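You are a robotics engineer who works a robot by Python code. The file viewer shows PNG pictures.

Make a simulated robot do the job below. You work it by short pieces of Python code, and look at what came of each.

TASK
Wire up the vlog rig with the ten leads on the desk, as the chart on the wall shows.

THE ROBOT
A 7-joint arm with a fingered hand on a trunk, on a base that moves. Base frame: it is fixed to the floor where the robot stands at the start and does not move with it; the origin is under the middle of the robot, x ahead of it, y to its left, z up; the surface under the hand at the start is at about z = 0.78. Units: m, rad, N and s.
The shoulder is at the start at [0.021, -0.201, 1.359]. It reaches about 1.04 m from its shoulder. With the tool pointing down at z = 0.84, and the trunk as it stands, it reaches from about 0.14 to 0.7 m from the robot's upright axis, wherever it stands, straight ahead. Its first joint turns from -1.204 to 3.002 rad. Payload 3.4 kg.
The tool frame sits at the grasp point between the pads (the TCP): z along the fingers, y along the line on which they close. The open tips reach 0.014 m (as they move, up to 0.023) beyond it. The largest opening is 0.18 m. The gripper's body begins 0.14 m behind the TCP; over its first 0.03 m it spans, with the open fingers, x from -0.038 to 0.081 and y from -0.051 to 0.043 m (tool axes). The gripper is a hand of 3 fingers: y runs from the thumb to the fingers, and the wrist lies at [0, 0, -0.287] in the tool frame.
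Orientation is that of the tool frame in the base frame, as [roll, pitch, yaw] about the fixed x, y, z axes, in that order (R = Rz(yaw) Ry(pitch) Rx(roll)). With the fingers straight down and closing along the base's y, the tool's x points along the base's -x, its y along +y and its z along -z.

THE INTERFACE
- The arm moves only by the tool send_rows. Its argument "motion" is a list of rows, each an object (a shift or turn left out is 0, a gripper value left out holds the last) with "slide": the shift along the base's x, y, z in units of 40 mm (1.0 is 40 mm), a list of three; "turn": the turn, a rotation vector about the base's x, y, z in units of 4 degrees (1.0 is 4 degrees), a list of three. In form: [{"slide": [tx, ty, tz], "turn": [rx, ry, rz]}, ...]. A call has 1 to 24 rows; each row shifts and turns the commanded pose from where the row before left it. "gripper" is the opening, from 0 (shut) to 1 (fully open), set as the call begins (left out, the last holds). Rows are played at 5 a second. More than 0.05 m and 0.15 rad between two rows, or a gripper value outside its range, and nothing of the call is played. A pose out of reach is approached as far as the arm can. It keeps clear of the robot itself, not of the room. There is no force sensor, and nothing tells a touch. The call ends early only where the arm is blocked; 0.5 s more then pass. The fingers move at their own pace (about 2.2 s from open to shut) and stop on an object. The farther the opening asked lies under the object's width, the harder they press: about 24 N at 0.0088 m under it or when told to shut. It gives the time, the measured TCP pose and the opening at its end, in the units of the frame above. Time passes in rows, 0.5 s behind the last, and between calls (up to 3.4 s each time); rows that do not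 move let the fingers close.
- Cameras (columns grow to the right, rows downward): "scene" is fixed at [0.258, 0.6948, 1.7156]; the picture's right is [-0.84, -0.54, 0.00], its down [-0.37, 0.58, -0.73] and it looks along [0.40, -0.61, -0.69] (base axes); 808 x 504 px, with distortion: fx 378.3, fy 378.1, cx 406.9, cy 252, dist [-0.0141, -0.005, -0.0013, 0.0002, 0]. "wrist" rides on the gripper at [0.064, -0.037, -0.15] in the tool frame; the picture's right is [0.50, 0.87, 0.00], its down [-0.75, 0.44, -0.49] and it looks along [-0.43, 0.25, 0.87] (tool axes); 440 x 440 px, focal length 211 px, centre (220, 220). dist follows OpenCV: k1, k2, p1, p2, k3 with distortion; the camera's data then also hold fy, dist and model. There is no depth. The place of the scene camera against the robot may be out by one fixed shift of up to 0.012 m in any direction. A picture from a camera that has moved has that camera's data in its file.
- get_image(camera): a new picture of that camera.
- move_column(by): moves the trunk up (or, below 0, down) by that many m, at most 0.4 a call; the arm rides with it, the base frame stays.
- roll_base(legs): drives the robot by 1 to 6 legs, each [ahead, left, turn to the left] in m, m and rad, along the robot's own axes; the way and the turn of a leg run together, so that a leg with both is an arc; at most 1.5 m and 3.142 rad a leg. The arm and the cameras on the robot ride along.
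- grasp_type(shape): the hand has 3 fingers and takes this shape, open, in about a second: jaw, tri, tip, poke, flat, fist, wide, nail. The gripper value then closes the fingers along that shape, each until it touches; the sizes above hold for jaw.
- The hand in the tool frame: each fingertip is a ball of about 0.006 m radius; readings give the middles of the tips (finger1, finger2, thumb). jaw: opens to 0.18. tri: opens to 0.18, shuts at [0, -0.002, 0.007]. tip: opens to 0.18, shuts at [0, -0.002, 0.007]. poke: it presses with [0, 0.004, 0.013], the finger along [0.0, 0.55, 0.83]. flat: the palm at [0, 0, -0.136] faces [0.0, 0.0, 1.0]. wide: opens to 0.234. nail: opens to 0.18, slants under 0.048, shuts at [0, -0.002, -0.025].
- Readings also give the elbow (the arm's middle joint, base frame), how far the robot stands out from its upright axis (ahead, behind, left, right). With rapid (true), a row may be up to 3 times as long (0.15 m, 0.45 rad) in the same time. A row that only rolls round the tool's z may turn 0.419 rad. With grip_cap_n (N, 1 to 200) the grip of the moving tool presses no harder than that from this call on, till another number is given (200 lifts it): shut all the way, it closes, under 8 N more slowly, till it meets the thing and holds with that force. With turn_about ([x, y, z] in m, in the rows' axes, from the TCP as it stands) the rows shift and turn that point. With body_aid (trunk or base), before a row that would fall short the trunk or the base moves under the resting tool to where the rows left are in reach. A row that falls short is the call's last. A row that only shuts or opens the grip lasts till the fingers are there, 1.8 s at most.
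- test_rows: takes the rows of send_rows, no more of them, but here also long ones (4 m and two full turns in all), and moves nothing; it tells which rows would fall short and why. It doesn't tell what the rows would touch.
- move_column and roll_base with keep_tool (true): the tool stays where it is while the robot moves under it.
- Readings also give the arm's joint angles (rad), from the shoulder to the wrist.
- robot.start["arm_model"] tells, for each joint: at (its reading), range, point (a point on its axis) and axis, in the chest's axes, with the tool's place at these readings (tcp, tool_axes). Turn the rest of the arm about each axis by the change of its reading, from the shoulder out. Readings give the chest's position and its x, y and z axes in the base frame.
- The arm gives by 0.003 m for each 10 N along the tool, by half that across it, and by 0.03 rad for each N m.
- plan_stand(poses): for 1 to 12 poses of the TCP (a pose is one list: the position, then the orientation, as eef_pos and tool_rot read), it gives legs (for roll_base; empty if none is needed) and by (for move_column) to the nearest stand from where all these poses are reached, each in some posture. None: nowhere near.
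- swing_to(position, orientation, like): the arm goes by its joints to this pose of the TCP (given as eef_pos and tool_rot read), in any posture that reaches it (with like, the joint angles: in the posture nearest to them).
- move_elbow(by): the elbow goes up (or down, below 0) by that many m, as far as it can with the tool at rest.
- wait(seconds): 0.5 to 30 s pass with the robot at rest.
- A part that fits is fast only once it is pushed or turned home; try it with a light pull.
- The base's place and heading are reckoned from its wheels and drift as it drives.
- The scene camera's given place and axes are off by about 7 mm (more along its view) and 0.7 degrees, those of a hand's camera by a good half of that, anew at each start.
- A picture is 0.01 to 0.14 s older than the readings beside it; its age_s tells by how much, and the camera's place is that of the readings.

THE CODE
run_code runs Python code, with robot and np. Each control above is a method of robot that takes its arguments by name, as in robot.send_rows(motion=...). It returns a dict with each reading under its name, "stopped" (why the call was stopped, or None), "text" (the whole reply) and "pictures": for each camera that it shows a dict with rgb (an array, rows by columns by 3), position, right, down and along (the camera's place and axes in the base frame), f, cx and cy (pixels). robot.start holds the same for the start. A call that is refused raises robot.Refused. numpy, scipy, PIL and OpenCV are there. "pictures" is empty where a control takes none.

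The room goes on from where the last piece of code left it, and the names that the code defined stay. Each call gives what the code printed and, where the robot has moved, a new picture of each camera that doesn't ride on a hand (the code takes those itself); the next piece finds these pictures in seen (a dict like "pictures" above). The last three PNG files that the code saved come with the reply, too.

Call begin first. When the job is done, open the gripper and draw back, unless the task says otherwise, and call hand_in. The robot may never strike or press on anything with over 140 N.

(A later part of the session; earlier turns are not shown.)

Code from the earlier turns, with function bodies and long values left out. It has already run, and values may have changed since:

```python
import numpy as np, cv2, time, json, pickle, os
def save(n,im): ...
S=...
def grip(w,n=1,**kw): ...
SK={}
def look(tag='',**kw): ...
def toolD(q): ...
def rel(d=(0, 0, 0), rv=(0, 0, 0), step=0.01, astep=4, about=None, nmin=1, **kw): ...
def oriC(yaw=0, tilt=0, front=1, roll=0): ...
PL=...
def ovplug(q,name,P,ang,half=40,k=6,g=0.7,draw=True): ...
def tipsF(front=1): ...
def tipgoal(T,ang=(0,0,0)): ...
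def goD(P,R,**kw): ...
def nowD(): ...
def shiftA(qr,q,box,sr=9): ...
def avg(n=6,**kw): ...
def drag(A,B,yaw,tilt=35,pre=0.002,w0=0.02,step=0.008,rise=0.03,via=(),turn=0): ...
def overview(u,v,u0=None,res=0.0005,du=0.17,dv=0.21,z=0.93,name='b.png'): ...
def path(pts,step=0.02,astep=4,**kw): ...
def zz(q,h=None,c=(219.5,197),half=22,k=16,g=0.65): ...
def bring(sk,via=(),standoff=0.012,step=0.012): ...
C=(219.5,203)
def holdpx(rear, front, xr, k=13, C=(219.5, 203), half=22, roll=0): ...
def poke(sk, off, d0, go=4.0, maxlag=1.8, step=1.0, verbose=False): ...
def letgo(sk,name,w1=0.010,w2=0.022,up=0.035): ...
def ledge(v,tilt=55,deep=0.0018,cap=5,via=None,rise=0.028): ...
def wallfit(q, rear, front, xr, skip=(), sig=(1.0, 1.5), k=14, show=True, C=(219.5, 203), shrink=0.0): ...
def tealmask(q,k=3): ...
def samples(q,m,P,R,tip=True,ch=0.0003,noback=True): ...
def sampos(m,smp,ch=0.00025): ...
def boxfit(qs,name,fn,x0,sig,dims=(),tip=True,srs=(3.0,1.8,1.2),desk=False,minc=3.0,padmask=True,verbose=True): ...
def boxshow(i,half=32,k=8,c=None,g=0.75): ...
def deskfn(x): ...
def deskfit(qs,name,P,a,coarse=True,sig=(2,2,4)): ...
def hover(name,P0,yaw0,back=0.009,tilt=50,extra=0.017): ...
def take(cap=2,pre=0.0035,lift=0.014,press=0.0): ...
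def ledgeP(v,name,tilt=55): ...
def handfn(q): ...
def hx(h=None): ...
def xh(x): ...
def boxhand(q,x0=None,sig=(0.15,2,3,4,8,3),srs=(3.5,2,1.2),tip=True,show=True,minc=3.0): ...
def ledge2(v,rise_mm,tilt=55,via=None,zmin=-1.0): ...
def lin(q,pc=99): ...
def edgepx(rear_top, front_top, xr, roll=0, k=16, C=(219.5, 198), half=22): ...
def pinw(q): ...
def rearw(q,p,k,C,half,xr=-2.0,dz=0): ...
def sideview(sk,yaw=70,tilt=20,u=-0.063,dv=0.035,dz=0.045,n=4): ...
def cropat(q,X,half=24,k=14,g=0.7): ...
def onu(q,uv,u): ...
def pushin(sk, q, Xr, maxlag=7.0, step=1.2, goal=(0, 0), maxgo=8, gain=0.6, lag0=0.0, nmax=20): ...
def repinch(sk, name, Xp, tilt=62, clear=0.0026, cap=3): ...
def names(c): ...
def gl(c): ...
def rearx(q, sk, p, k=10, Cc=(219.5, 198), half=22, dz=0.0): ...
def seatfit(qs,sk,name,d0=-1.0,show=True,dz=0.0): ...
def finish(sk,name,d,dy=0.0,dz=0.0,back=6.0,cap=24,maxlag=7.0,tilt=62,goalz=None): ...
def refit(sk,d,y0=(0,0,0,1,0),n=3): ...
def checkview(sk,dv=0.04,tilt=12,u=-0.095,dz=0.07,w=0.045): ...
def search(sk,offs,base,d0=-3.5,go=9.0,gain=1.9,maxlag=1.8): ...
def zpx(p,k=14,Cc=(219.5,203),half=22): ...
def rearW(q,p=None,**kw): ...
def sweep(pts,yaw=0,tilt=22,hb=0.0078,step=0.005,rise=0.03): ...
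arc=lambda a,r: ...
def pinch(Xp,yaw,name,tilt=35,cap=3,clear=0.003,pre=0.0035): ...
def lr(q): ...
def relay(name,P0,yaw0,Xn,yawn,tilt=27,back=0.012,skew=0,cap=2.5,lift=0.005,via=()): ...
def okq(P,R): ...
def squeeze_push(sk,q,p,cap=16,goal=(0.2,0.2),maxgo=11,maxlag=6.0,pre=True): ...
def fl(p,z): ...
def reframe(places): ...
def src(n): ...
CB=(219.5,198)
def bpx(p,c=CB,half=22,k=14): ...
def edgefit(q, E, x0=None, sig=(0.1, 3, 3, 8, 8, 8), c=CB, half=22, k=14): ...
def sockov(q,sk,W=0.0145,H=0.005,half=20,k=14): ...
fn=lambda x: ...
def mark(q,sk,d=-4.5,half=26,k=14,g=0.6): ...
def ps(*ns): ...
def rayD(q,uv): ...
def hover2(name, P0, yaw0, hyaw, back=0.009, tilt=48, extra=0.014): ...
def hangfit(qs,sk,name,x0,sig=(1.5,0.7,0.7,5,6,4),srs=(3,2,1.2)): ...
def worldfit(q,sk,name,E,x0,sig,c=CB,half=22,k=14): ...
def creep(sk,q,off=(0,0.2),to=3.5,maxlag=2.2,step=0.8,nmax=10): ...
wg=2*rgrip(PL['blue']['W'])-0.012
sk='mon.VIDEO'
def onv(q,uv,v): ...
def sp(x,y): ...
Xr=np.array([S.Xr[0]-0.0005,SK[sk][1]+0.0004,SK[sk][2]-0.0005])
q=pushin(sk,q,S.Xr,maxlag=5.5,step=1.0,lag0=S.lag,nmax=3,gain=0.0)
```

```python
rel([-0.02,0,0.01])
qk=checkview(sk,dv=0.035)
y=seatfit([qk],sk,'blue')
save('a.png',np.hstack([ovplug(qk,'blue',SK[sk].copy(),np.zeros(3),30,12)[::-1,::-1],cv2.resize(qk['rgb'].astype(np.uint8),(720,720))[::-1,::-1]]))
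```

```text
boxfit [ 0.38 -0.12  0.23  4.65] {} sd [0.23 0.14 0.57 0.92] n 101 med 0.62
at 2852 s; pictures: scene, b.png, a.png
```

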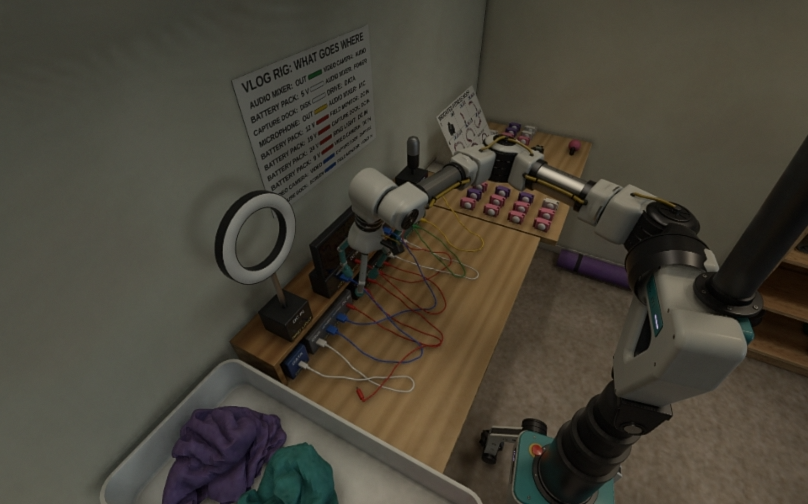

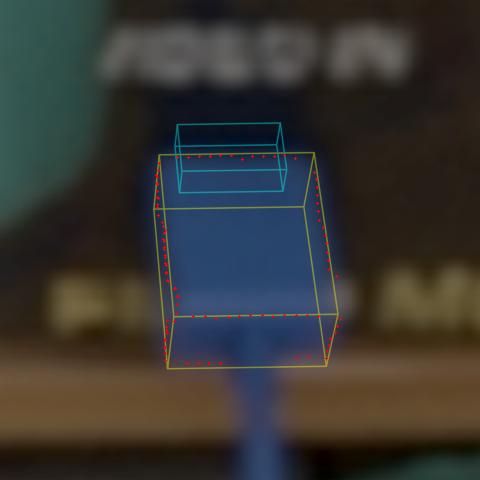

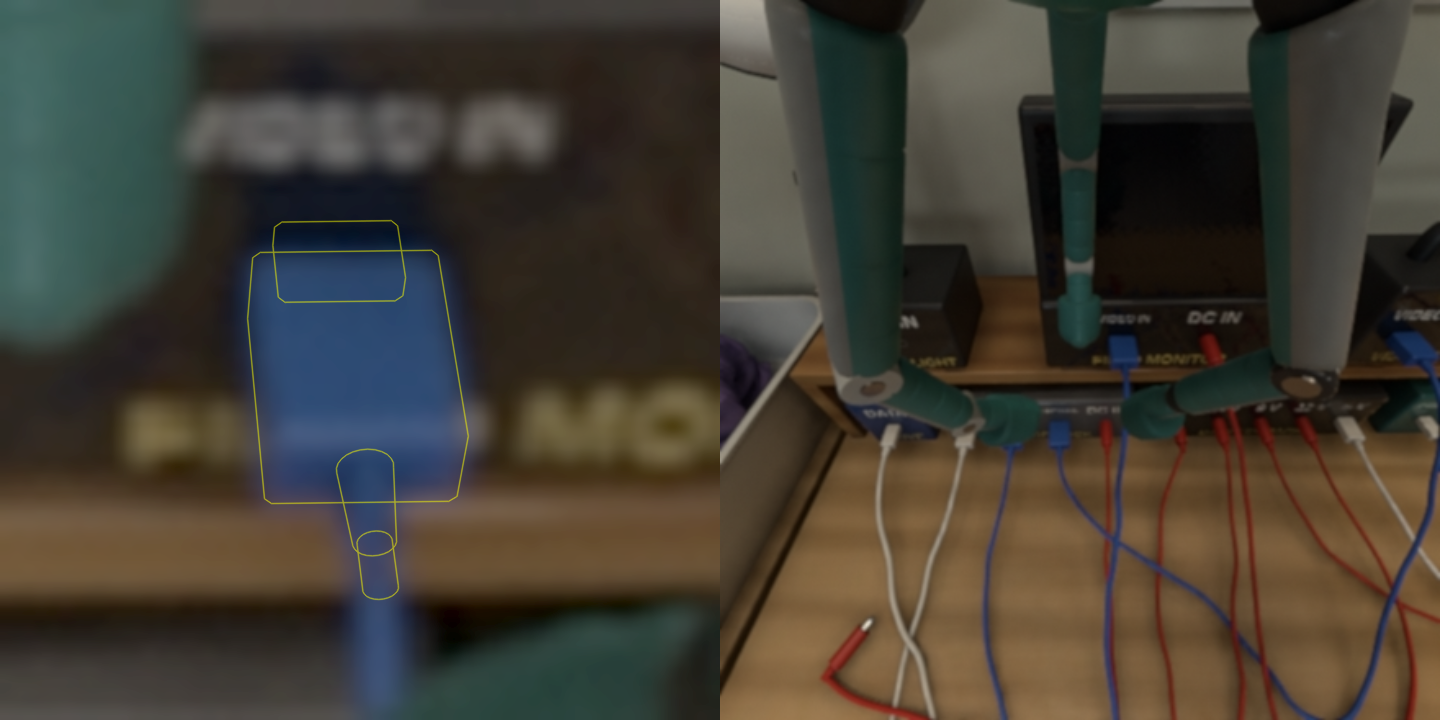

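```python
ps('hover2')
import inspect
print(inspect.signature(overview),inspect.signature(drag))
Pn,Rn=nowD();print(Pn)
goD(np.array([0.70,0.20,1.0]),Rn)
qo=overview(0.66,0.25)
```

```text
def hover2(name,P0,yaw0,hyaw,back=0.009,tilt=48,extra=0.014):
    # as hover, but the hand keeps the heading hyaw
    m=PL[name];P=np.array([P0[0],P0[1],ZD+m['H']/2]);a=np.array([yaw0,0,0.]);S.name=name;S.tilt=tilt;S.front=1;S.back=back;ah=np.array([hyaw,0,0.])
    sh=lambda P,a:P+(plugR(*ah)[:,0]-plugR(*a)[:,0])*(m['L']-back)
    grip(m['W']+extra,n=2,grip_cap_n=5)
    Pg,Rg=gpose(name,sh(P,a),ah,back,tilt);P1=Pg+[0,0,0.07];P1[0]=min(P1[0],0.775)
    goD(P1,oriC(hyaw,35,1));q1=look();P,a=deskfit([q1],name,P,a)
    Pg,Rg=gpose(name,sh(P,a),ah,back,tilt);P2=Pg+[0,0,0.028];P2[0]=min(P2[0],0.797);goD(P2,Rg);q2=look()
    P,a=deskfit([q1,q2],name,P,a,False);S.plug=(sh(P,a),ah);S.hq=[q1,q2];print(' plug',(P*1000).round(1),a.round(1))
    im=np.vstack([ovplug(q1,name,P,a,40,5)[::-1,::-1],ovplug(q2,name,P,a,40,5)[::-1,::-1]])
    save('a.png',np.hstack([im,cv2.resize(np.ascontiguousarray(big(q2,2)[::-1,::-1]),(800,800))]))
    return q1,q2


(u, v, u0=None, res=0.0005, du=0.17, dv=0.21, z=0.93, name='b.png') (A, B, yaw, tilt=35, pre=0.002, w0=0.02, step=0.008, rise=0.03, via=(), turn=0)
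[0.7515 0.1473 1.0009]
at 2856 s; pictures: scene, b.png
```

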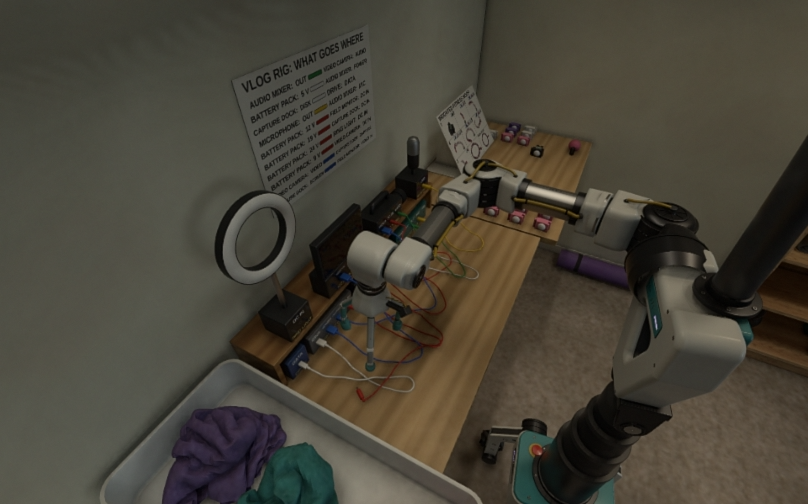

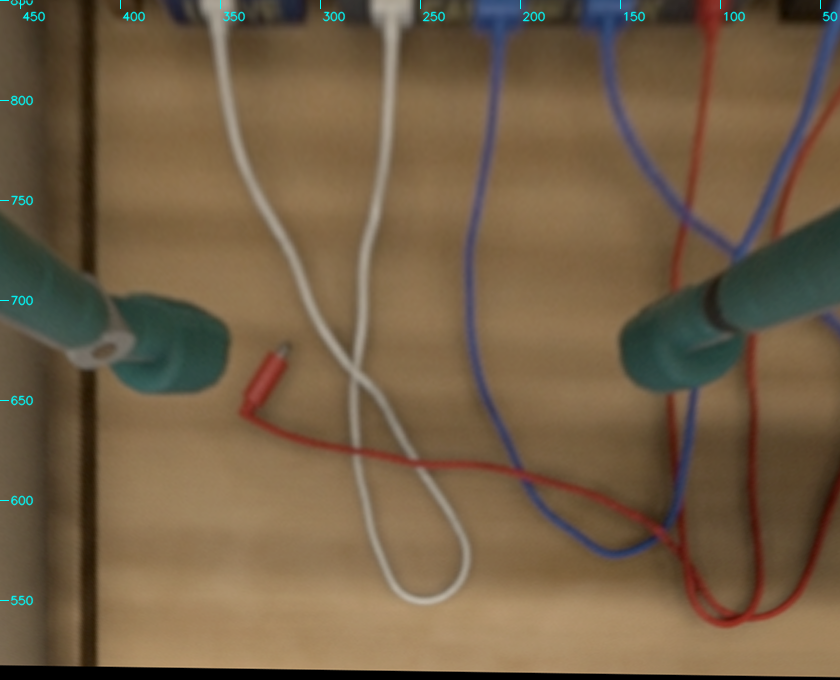

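```python
sk='ring.DC'
grip(0.025,n=5,grip_cap_n=5)
q1,q2=hover2('red',(0.672,0.320),-33,-15)
```

```text
plug [671.  320.4 786.8] [-31.9   0.    0. ]
at 2863 s; pictures: scene, a.png
```

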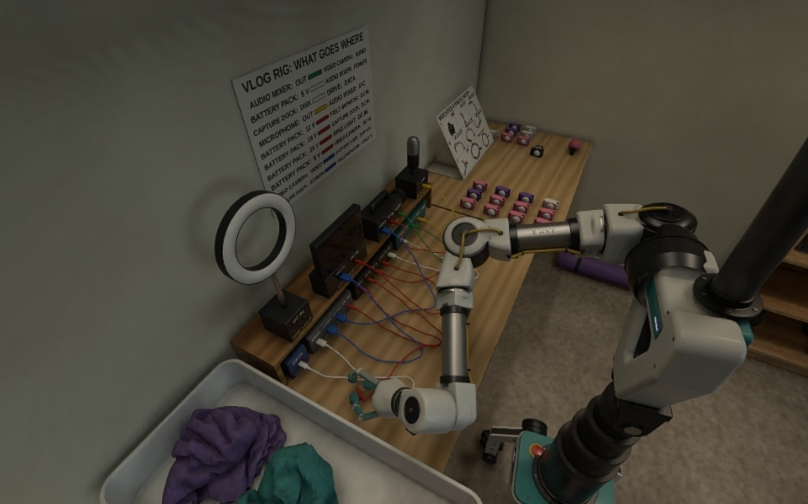

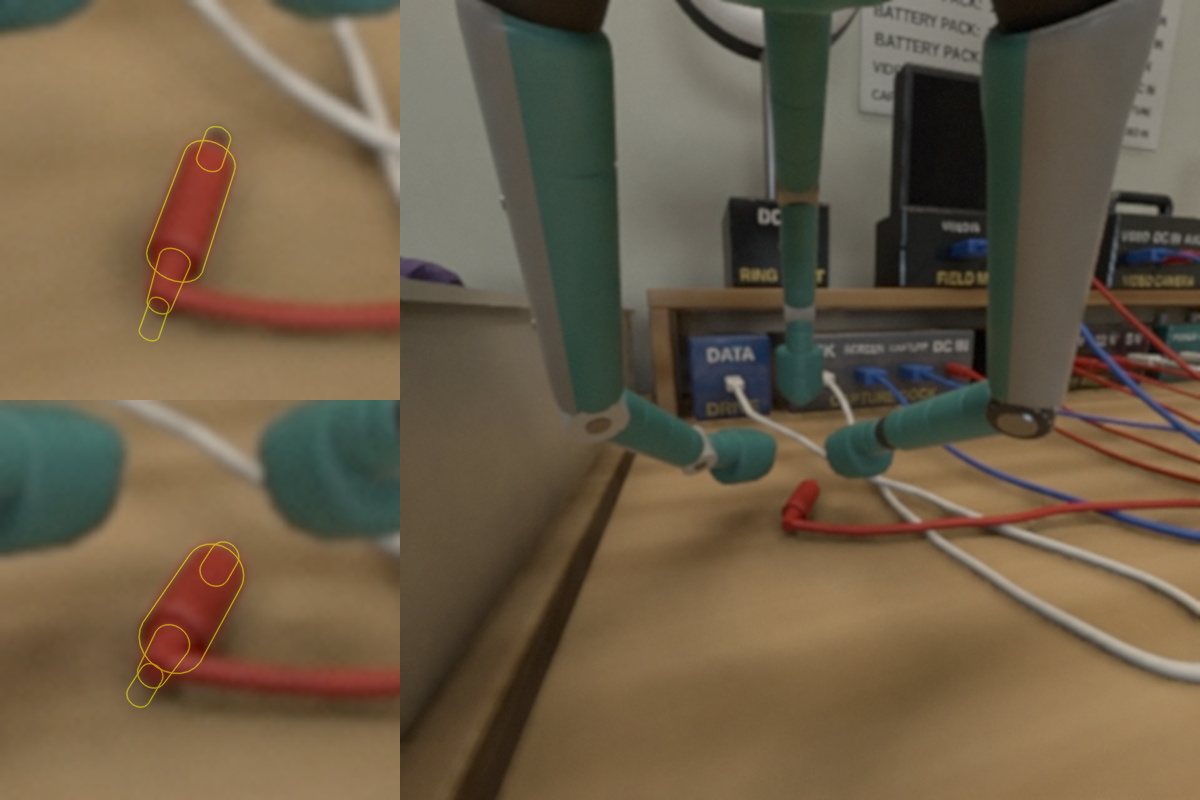

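```python
qd=take(cap=2,pre=0.004)
```

```text
shut [ 0.5  0.5 -1. ] 0.0129 [[-6.2, -11.7, 7.2], [9.3, 0.6, 5.7], [-6.3, 10.2, 6.7]]
 lifted [ 0.2  0.9 11.3] 0.0134 [[-6.2, -11.7, 7.2], [8.1, 0.0, 6.6], [-6.3, 10.2, 6.7]]
 on desk tip [ 23.72  -3.43 -10.45] rear [-10.98   1.09 -10.34] ang [-7.41 -0.17 -0.19] [-2.9 -0.9  0. ]
 shift [-0.03 -1.19  0.92]
at 2870 s; pictures: scene, b.png
```

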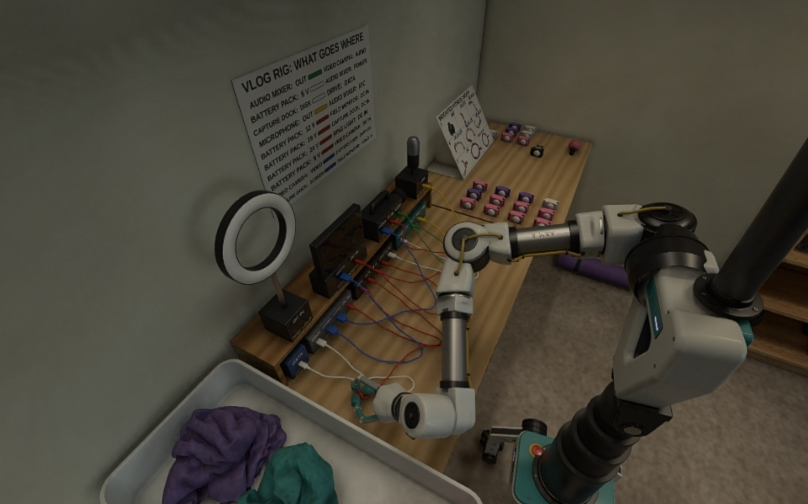

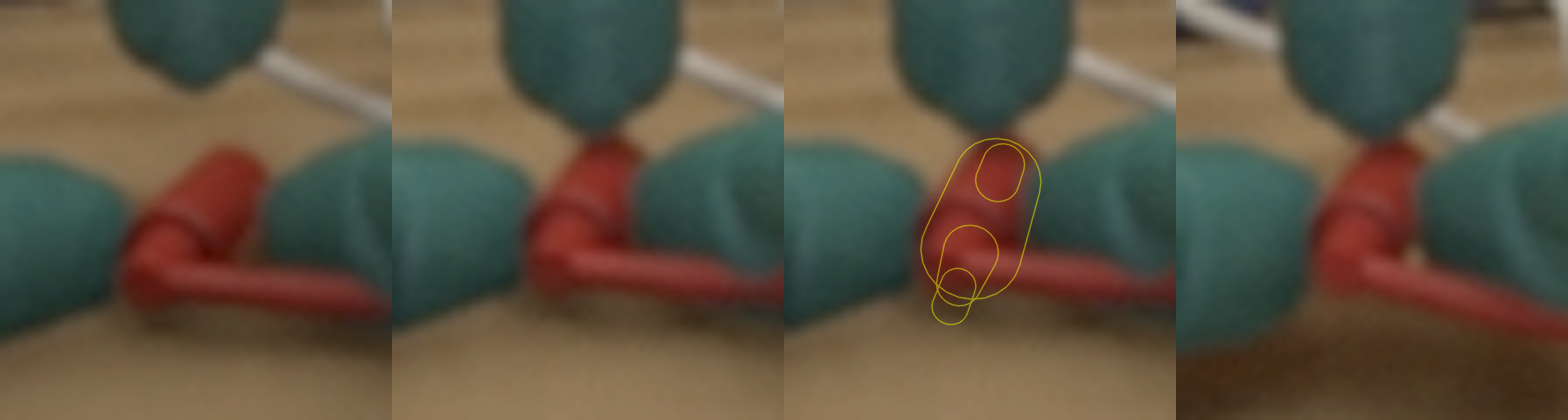

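```python
P,R=nowD();print(P)
path([(P+[0.012,-0.012,0.03],R),(np.array([0.73,0.25,0.875]),oriC(0,52,1)),(np.array([0.775,0.215,0.915]),oriC(0,55,1))],step=0.016)
q=look();print(tipsF(),S.r['width'])
save('a.png',np.hstack([zz(q,None,c=C,k=14),cv2.resize(np.ascontiguousarray(q['rgb'].astype(np.uint8)[::-1,::-1]),(616,616))]))
```

```text
[0.6548 0.3306 0.8082]
[[-6.2, -11.7, 7.2], [8.1, 0.0, 6.6], [-6.3, 10.2, 6.7]] 0.0134
at 2874 s; pictures: scene, a.png
```

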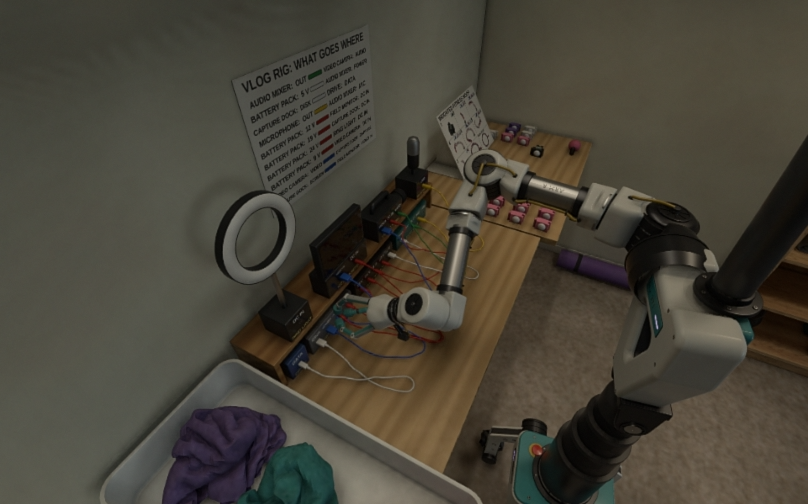

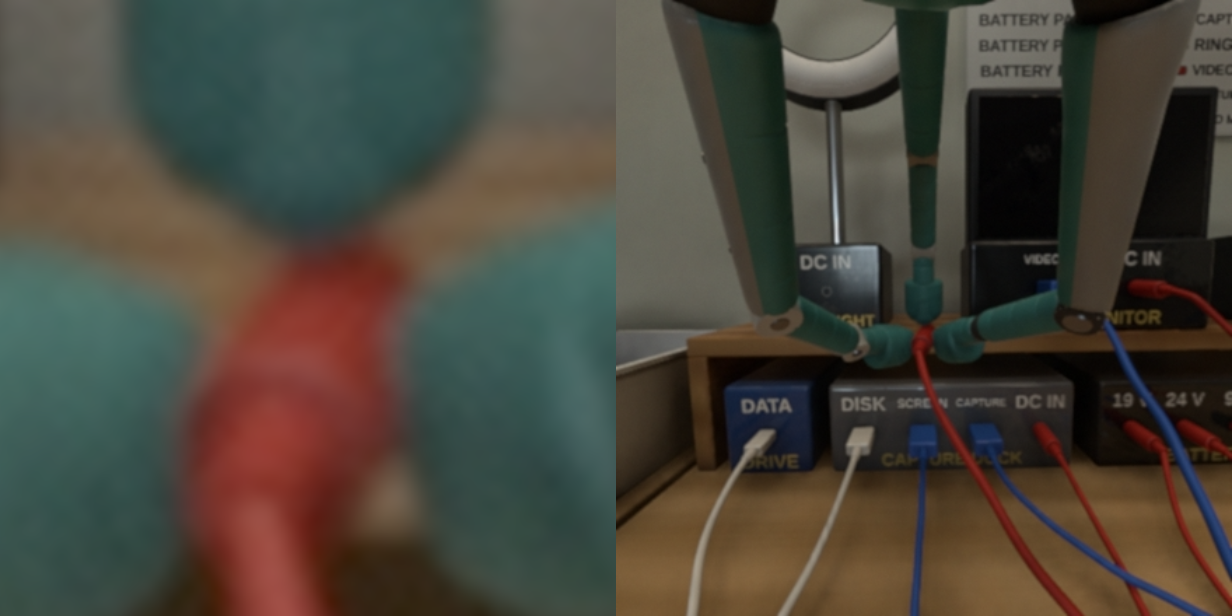

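```python
qv=ledge(0.203,deep=0.0013,cap=4,via=[])
```

```text
servo left [-0.97  0.18  1.21] [ 0.03  0.04 -0.23]
  L [ 0.97 -0.18  7.79] [[-6.2, -11.7, 7.2], [8.1, 0.0, 6.6], [-6.3, 10.2, 6.7]] 0.0133 17
  L [-0.56  0.4   2.06] [[-5.9, -12.2, 6.5], [9.9, -0.5, 6.4], [-6.0, 9.7, 7.1]] 0.0135 16
  L [-0.65  0.25 -0.28] [[-5.9, -12.2, 6.5], [12.7, 0.2, 5.8], [-5.5, 10.2, 7.2]] 0.0153 16
  L [ 0.09  0.2  -0.66] [[-5.3, -10.1, 7.2], [12.8, 0.0, 6.7], [-4.8, 8.5, 7.0]] 0.0112 15
   [[-5.3, -10.1, 7.2], [12.8, 0.2, 7.0], [-4.8, 8.5, 7.0]] 0.0115
at 2884 s; pictures: scene, a.png, b.png
```

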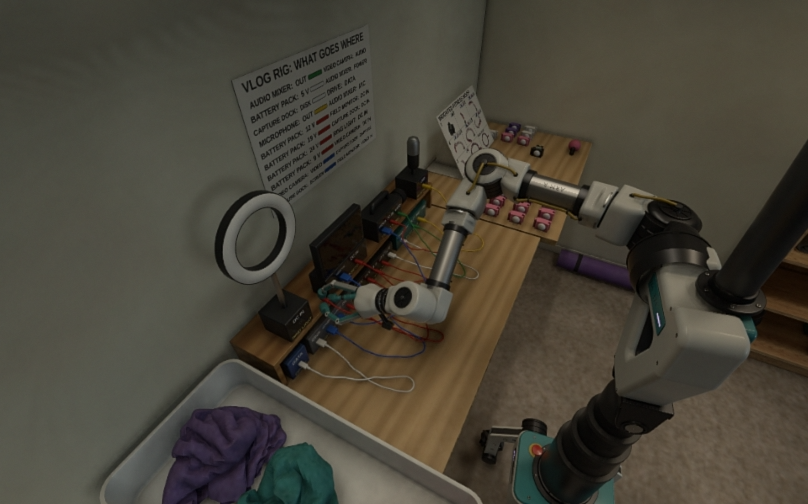

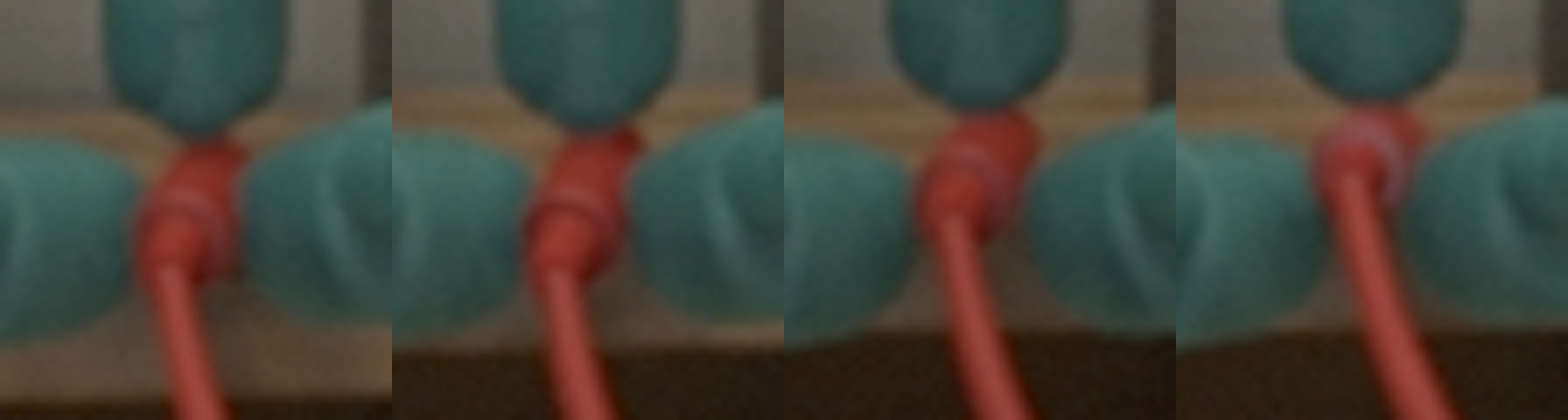

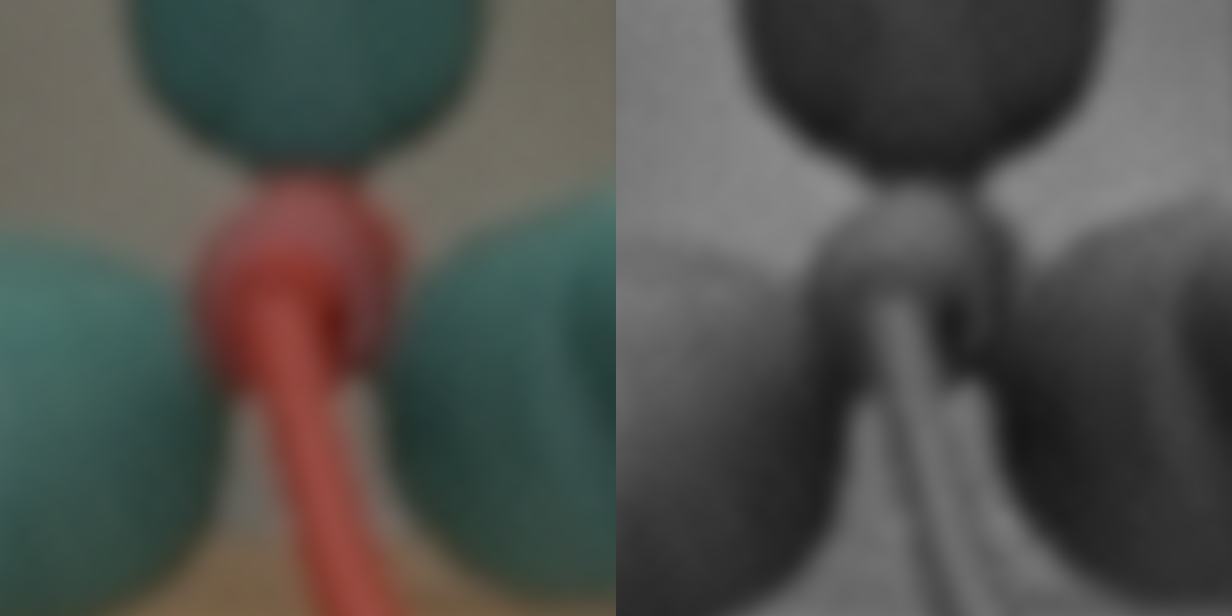

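```python
wallfit(qv,(295,298),(313,262),-7.5)
Pg,Rg=tipgoal(SK[sk]+[-0.012,0,0]);print(Pg,Rg[:,2].round(3),okq(Pg,Rg),nowD()[0])
```

```text
wallfit rear [296. 301.] front [324. 270.] n 9 in 9 sd [0.83 0.46 0.16 0.32]
   tip [27.41 -1.81 -2.85] rear [-7.5   0.58 -3.71] ang [-3.92  1.4  -0.  ]
[0.8069 0.2911 0.9349] [ 0.869  0.06  -0.491] True [0.828  0.2036 0.9337]
at 2884 s; pictures: scene, b.png
```

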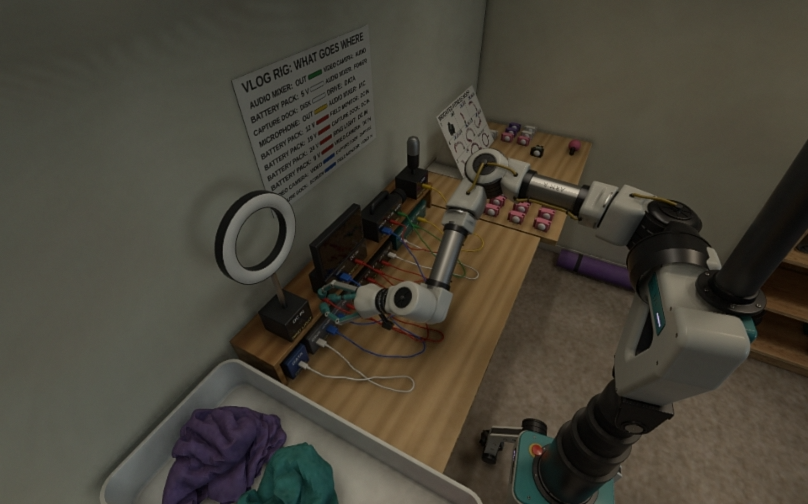

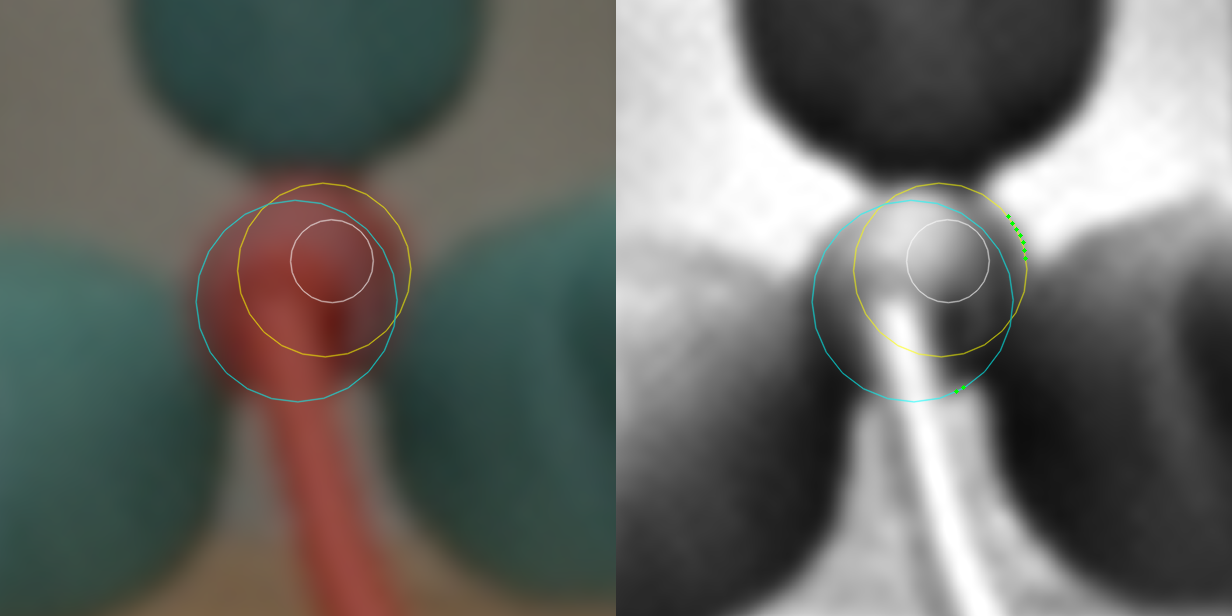

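```python
holdpx((295,300),(321,266),-7.5,k=14)
Pn,Rn=nowD()
qv=bring(sk,via=[(np.array([0.800,0.205,0.936]),Rn)],standoff=0.010,step=0.016)
save('a.png',np.hstack([zz(qv,S.h,c=C,k=14),zz(qv,None,c=C,k=14)]))
```

```text
tip [27.41 -1.61 -2.56] rear [-7.5   0.64 -3.68] ang [-3.68  1.83 -0.  ]
  at [array([-10.72,  -1.44,  -0.37]), array([-0.25,  0.14,  0.06])] [[-6.9, -10.9, 6.0], [11.7, 0.4, 7.2], [-4.8, 8.5, 7.0]] 0.0109
at 2886 s; pictures: scene, a.png
```

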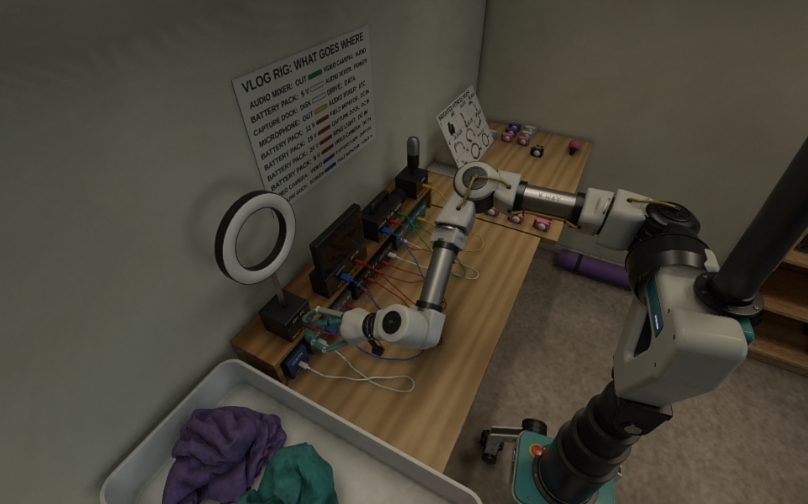

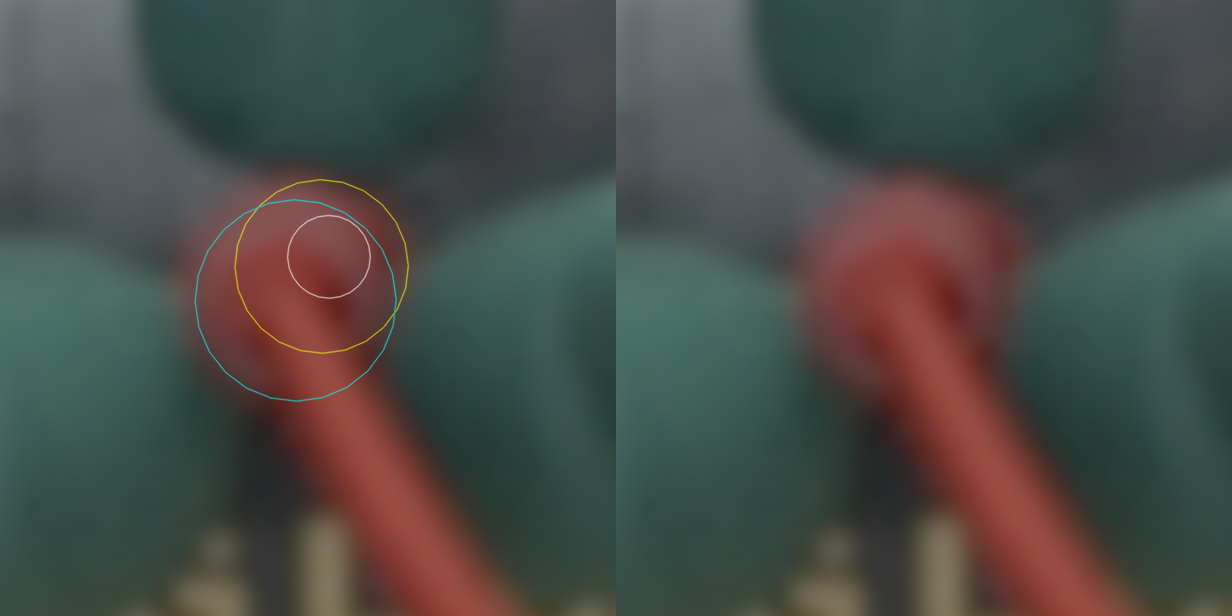

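```python
holdpx((287,291),(325,268),-7.5,k=14)
S.lag=0;q,d=poke(sk,(0,0.3),-4.5,go=8,maxlag=1.8)
print(tipsF())
save('a.png',np.hstack([zz(S.pq[0],S.h,c=C,k=14),zz(q,S.h,c=C,k=14)]))
```

```text
tip [27.36 -2.1  -2.9 ] rear [-7.5   1.07 -3.18] ang [-5.18  0.45  0.  ]
 poke (0, 0.3) -> [3.55 0.91 0.17] lag 1.72 -4.1/0.3(0.0,0.1) -2.3/-0.4(0.3,0.1) -1.1/-0.6(1.3,-0.3) -1.0/0.3(0.8,-0.4) -0.4/0.7(0.8,-0.5) 0.6/0.7(1.0,-0.7) 1.4/0.8(1.3,-0.7) 1.6/1.6(1.3,-0.8) 3.1/1.2(1.5,-1.0) 3.5/1.7(1.8,0.0)
[[-6.7, -9.9, 7.3], [10.2, 0.3, 4.5], [-4.8, 8.5, 7.0]]
at 2893 s; pictures: scene, a.png
```

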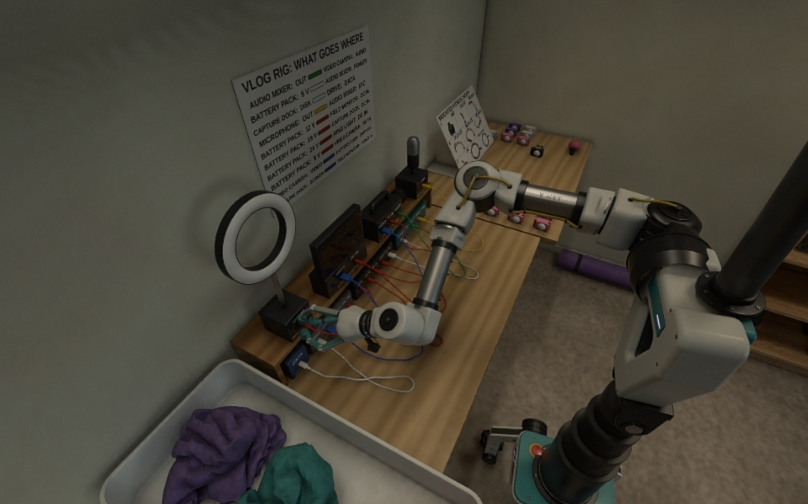

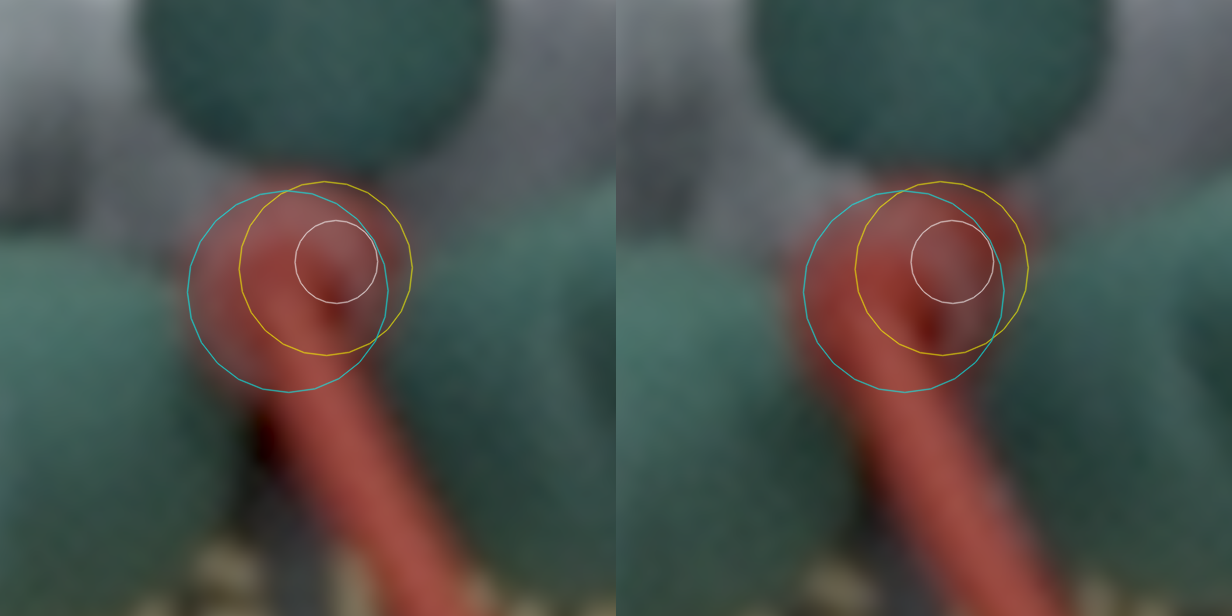

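```python
ur=rearW(q)[0]
print('rear',((onu(q,zpx((276,298)),ur)-SK[sk])*1000).round(2),'front',((onu(q,zpx((331,263)),ur+0.026)-SK[sk])*1000).round(2))
save('a.png',np.hstack([mark(q,sk,d=-5.5),zz(q,None,c=(219.5,203),k=7,half=52)]))
```

```text
rear [-31.45   1.36  -0.21] front [-5.45  0.48  0.48]
at 2893 s; pictures: a.png
```

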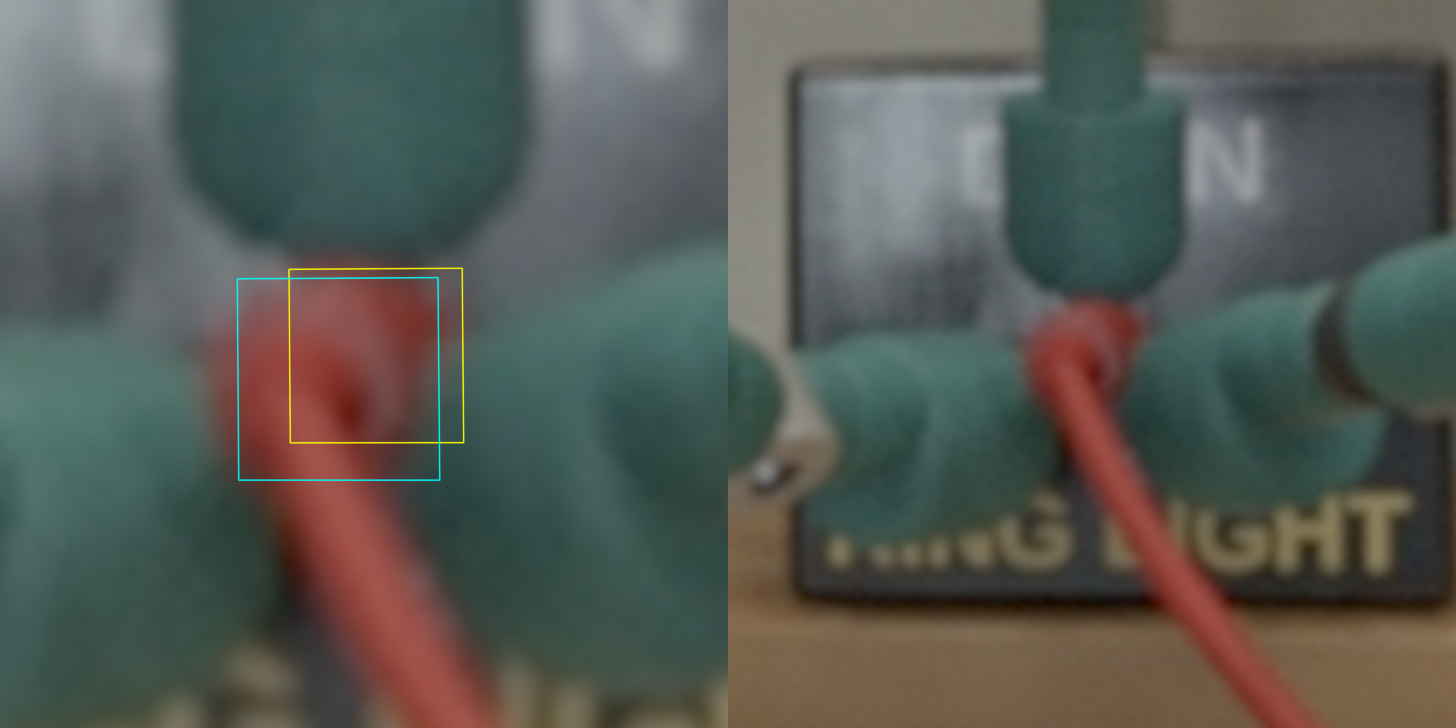

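```python
q0=q;rel([0,-0.0011,0.0003]);q=avg(2)
uv=zpx((276,298));box=(int(uv[0])-8,int(uv[1])-3,int(uv[0])+9,int(uv[1])+10);s=shiftA(q0,q,box,5);print(s.round(2))
p=(276-s[0]*14,298-s[1]*14)
q=squeeze_push(sk,q,p,cap=16)
```

```text
[-0.71  0.04  0.98]
  [[-6.9, -9.1, 7.4], [10.2, 0.3, 4.5], [-3.8, 7.3, 5.4]] 0.0124 [0.95 1.03 0.95]
  rear [-30.5    0.09   1.75]
   rear [-30.38   0.04   1.78] lag 2.51 adv 0.11 [-0.12  0.02  1.  ] 0.0125 9
   rear [-30.02   0.21   1.95] lag 3.34 adv 0.37 [0.13 0.1  1.  ] 0.0127 9
   rear [-29.17   0.35   1.62] lag 3.70 adv 0.85 [-0.27 -0.05  0.99] 0.0132 9
   rear [-26.91  -0.13   1.3 ] lag 2.64 adv 2.26 [-0.43  0.02  0.99] 0.0133 9
   SNAP
   rear [-26.03  -0.31   1.58] lag 2.95 adv 0.88 [-0.55  0.42  0.98] 0.0132 9
   rear [-25.87  -0.25   1.41] lag 3.99 adv 0.16 [-0.55  0.55  0.98] 0.0133 9
[[-4.5, -8.5, 5.9], [9.8, 0.1, 4.7], [-3.8, 6.6, 6.0]]
  c [-12.6  -0.4   0.7] [ 5.6  0.1 -0.2] [[-4.5, -8.5, 5.9], [9.8, 0.1, 4.7], [-3.8, 6.6, 6.0]] 0.0133 9
at 2898 s; pictures: scene, a.png
```

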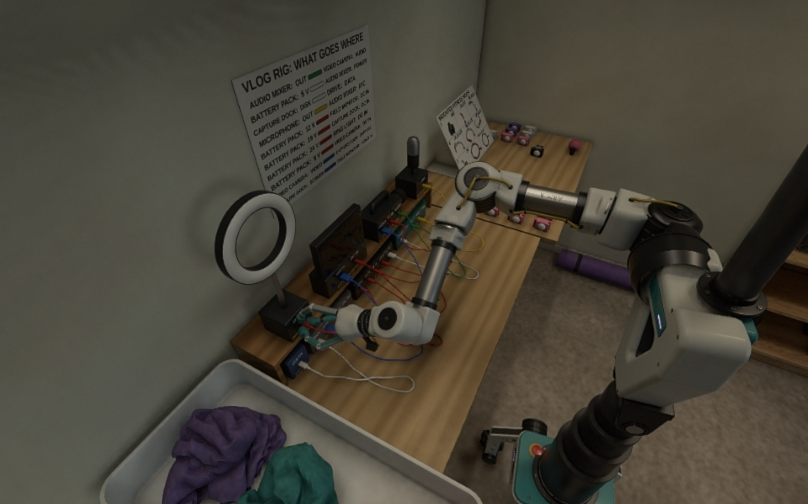

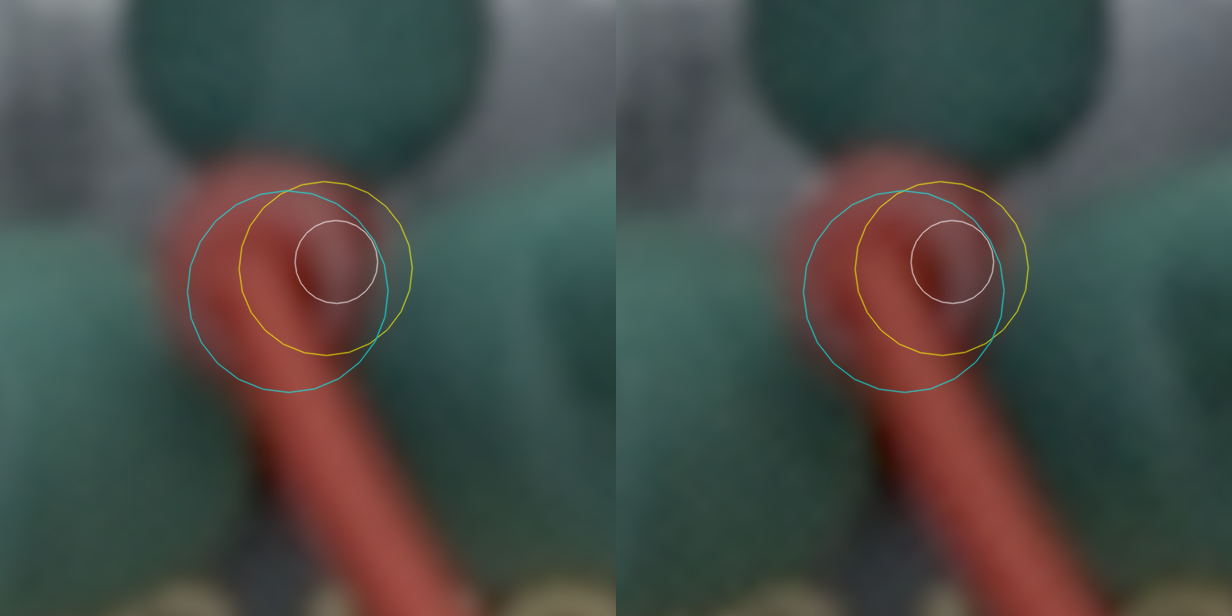

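```python
q=pushin(sk,q,S.Xr,maxlag=5.3,step=1.0,lag0=S.lag,nmax=2,gain=0.4)
letgo(sk,'red',w1=0.007,w2=0.014)
rel([-0.02,0,0.01])
qk=checkview(sk,dv=-0.04)
save('a.png',np.hstack([ovplug(qk,'red',SK[sk].copy(),np.zeros(3),30,12)[::-1,::-1],cv2.resize(qk['rgb'].astype(np.uint8),(720,720))[::-1,::-1]]))
```

```text
rear [-25.69  -0.05   1.25] lag 4.82 adv 0.18 [-0.11 -0.04  1.  ] 0.0131 9
   rear [-25.39  -0.06   0.98] lag 5.51 adv 0.30 [-0.28  0.16  0.99] 0.0135 8
at 2911 s; pictures: scene, a.png
```

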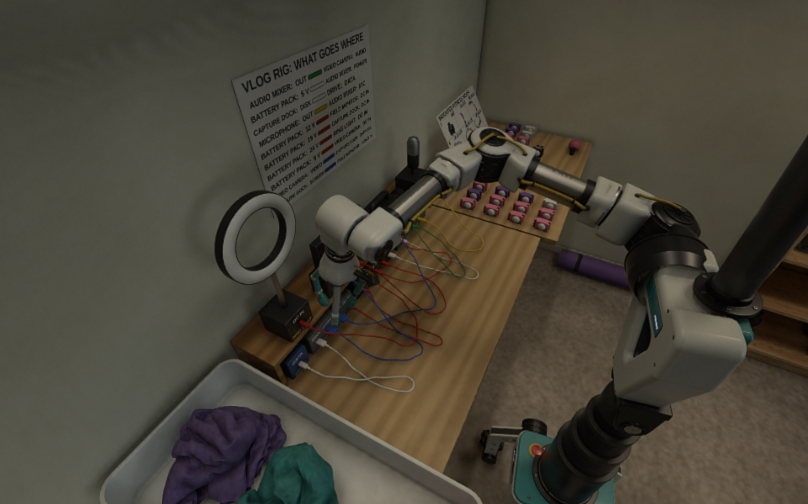

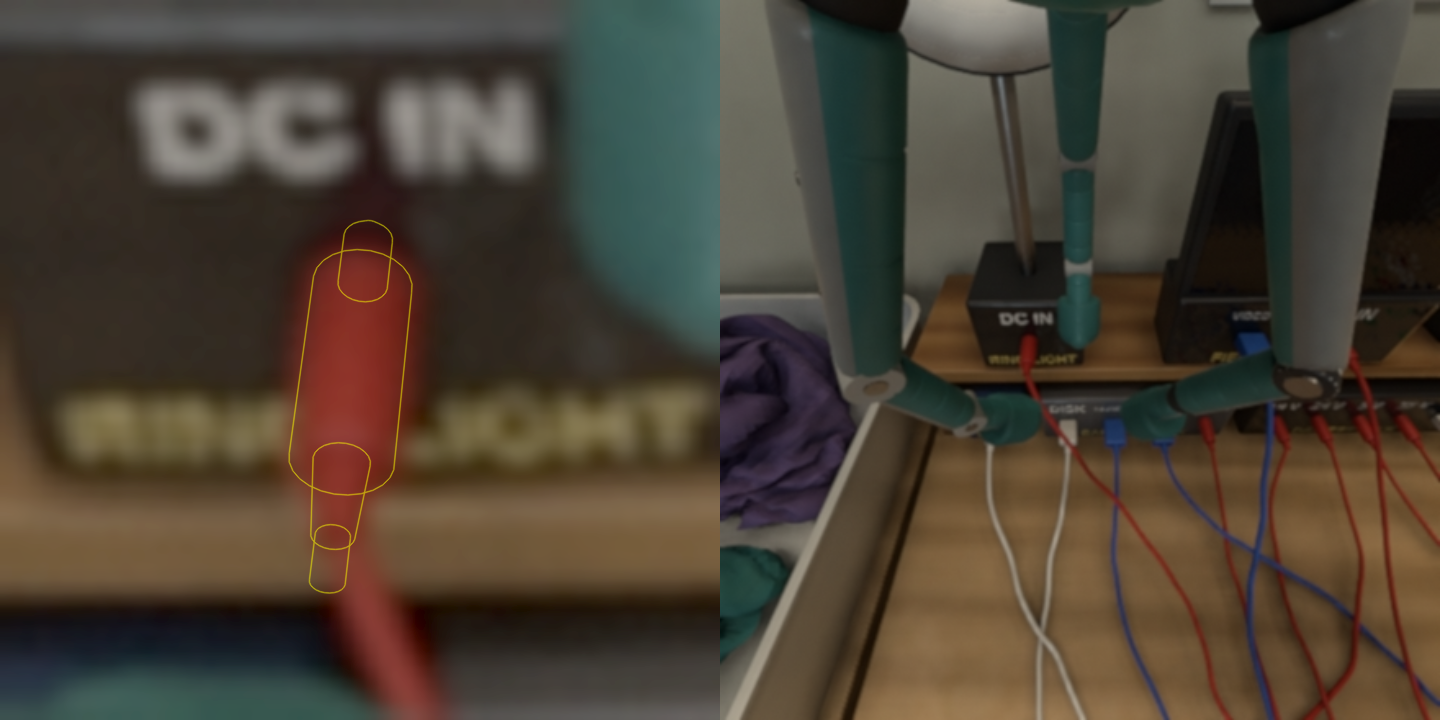

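```python
for k,v in SK.items(): print(k,v.round(4),end='; ')
print()
Rv=oriC(0,38,1)
for v in (0.28,0.16,0.04,-0.06,-0.16,-0.26,-0.34):
    print(v,okq(np.array([0.775,v,0.985]),Rv),end=' ')
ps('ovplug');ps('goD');print(list(PL))
```

```text
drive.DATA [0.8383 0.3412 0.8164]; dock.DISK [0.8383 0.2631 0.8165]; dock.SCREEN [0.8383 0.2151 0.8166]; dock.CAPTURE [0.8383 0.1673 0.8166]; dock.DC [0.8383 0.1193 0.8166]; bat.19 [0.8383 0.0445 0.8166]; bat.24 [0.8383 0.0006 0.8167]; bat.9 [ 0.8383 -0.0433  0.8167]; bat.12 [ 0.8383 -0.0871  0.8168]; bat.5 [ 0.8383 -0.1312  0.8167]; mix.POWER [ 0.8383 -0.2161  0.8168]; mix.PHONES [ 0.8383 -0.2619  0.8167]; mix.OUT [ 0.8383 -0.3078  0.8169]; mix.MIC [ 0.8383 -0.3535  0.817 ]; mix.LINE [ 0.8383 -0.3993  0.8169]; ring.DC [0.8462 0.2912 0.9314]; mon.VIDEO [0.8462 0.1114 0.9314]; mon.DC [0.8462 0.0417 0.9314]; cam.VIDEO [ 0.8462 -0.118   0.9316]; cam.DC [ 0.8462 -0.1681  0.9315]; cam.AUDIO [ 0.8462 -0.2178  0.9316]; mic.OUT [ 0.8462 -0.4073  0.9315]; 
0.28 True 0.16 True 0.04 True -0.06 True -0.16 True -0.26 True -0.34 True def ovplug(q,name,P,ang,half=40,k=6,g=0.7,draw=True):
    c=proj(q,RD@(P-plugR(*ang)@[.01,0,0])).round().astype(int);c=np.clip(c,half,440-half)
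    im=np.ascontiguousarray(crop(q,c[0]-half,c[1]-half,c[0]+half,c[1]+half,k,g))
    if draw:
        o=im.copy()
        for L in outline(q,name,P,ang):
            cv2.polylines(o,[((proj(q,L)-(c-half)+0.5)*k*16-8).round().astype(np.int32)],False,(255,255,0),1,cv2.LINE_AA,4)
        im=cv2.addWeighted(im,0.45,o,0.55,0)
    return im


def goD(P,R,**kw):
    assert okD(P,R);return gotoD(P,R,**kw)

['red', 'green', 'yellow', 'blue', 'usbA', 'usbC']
at 2911 s; pictures: scene
```

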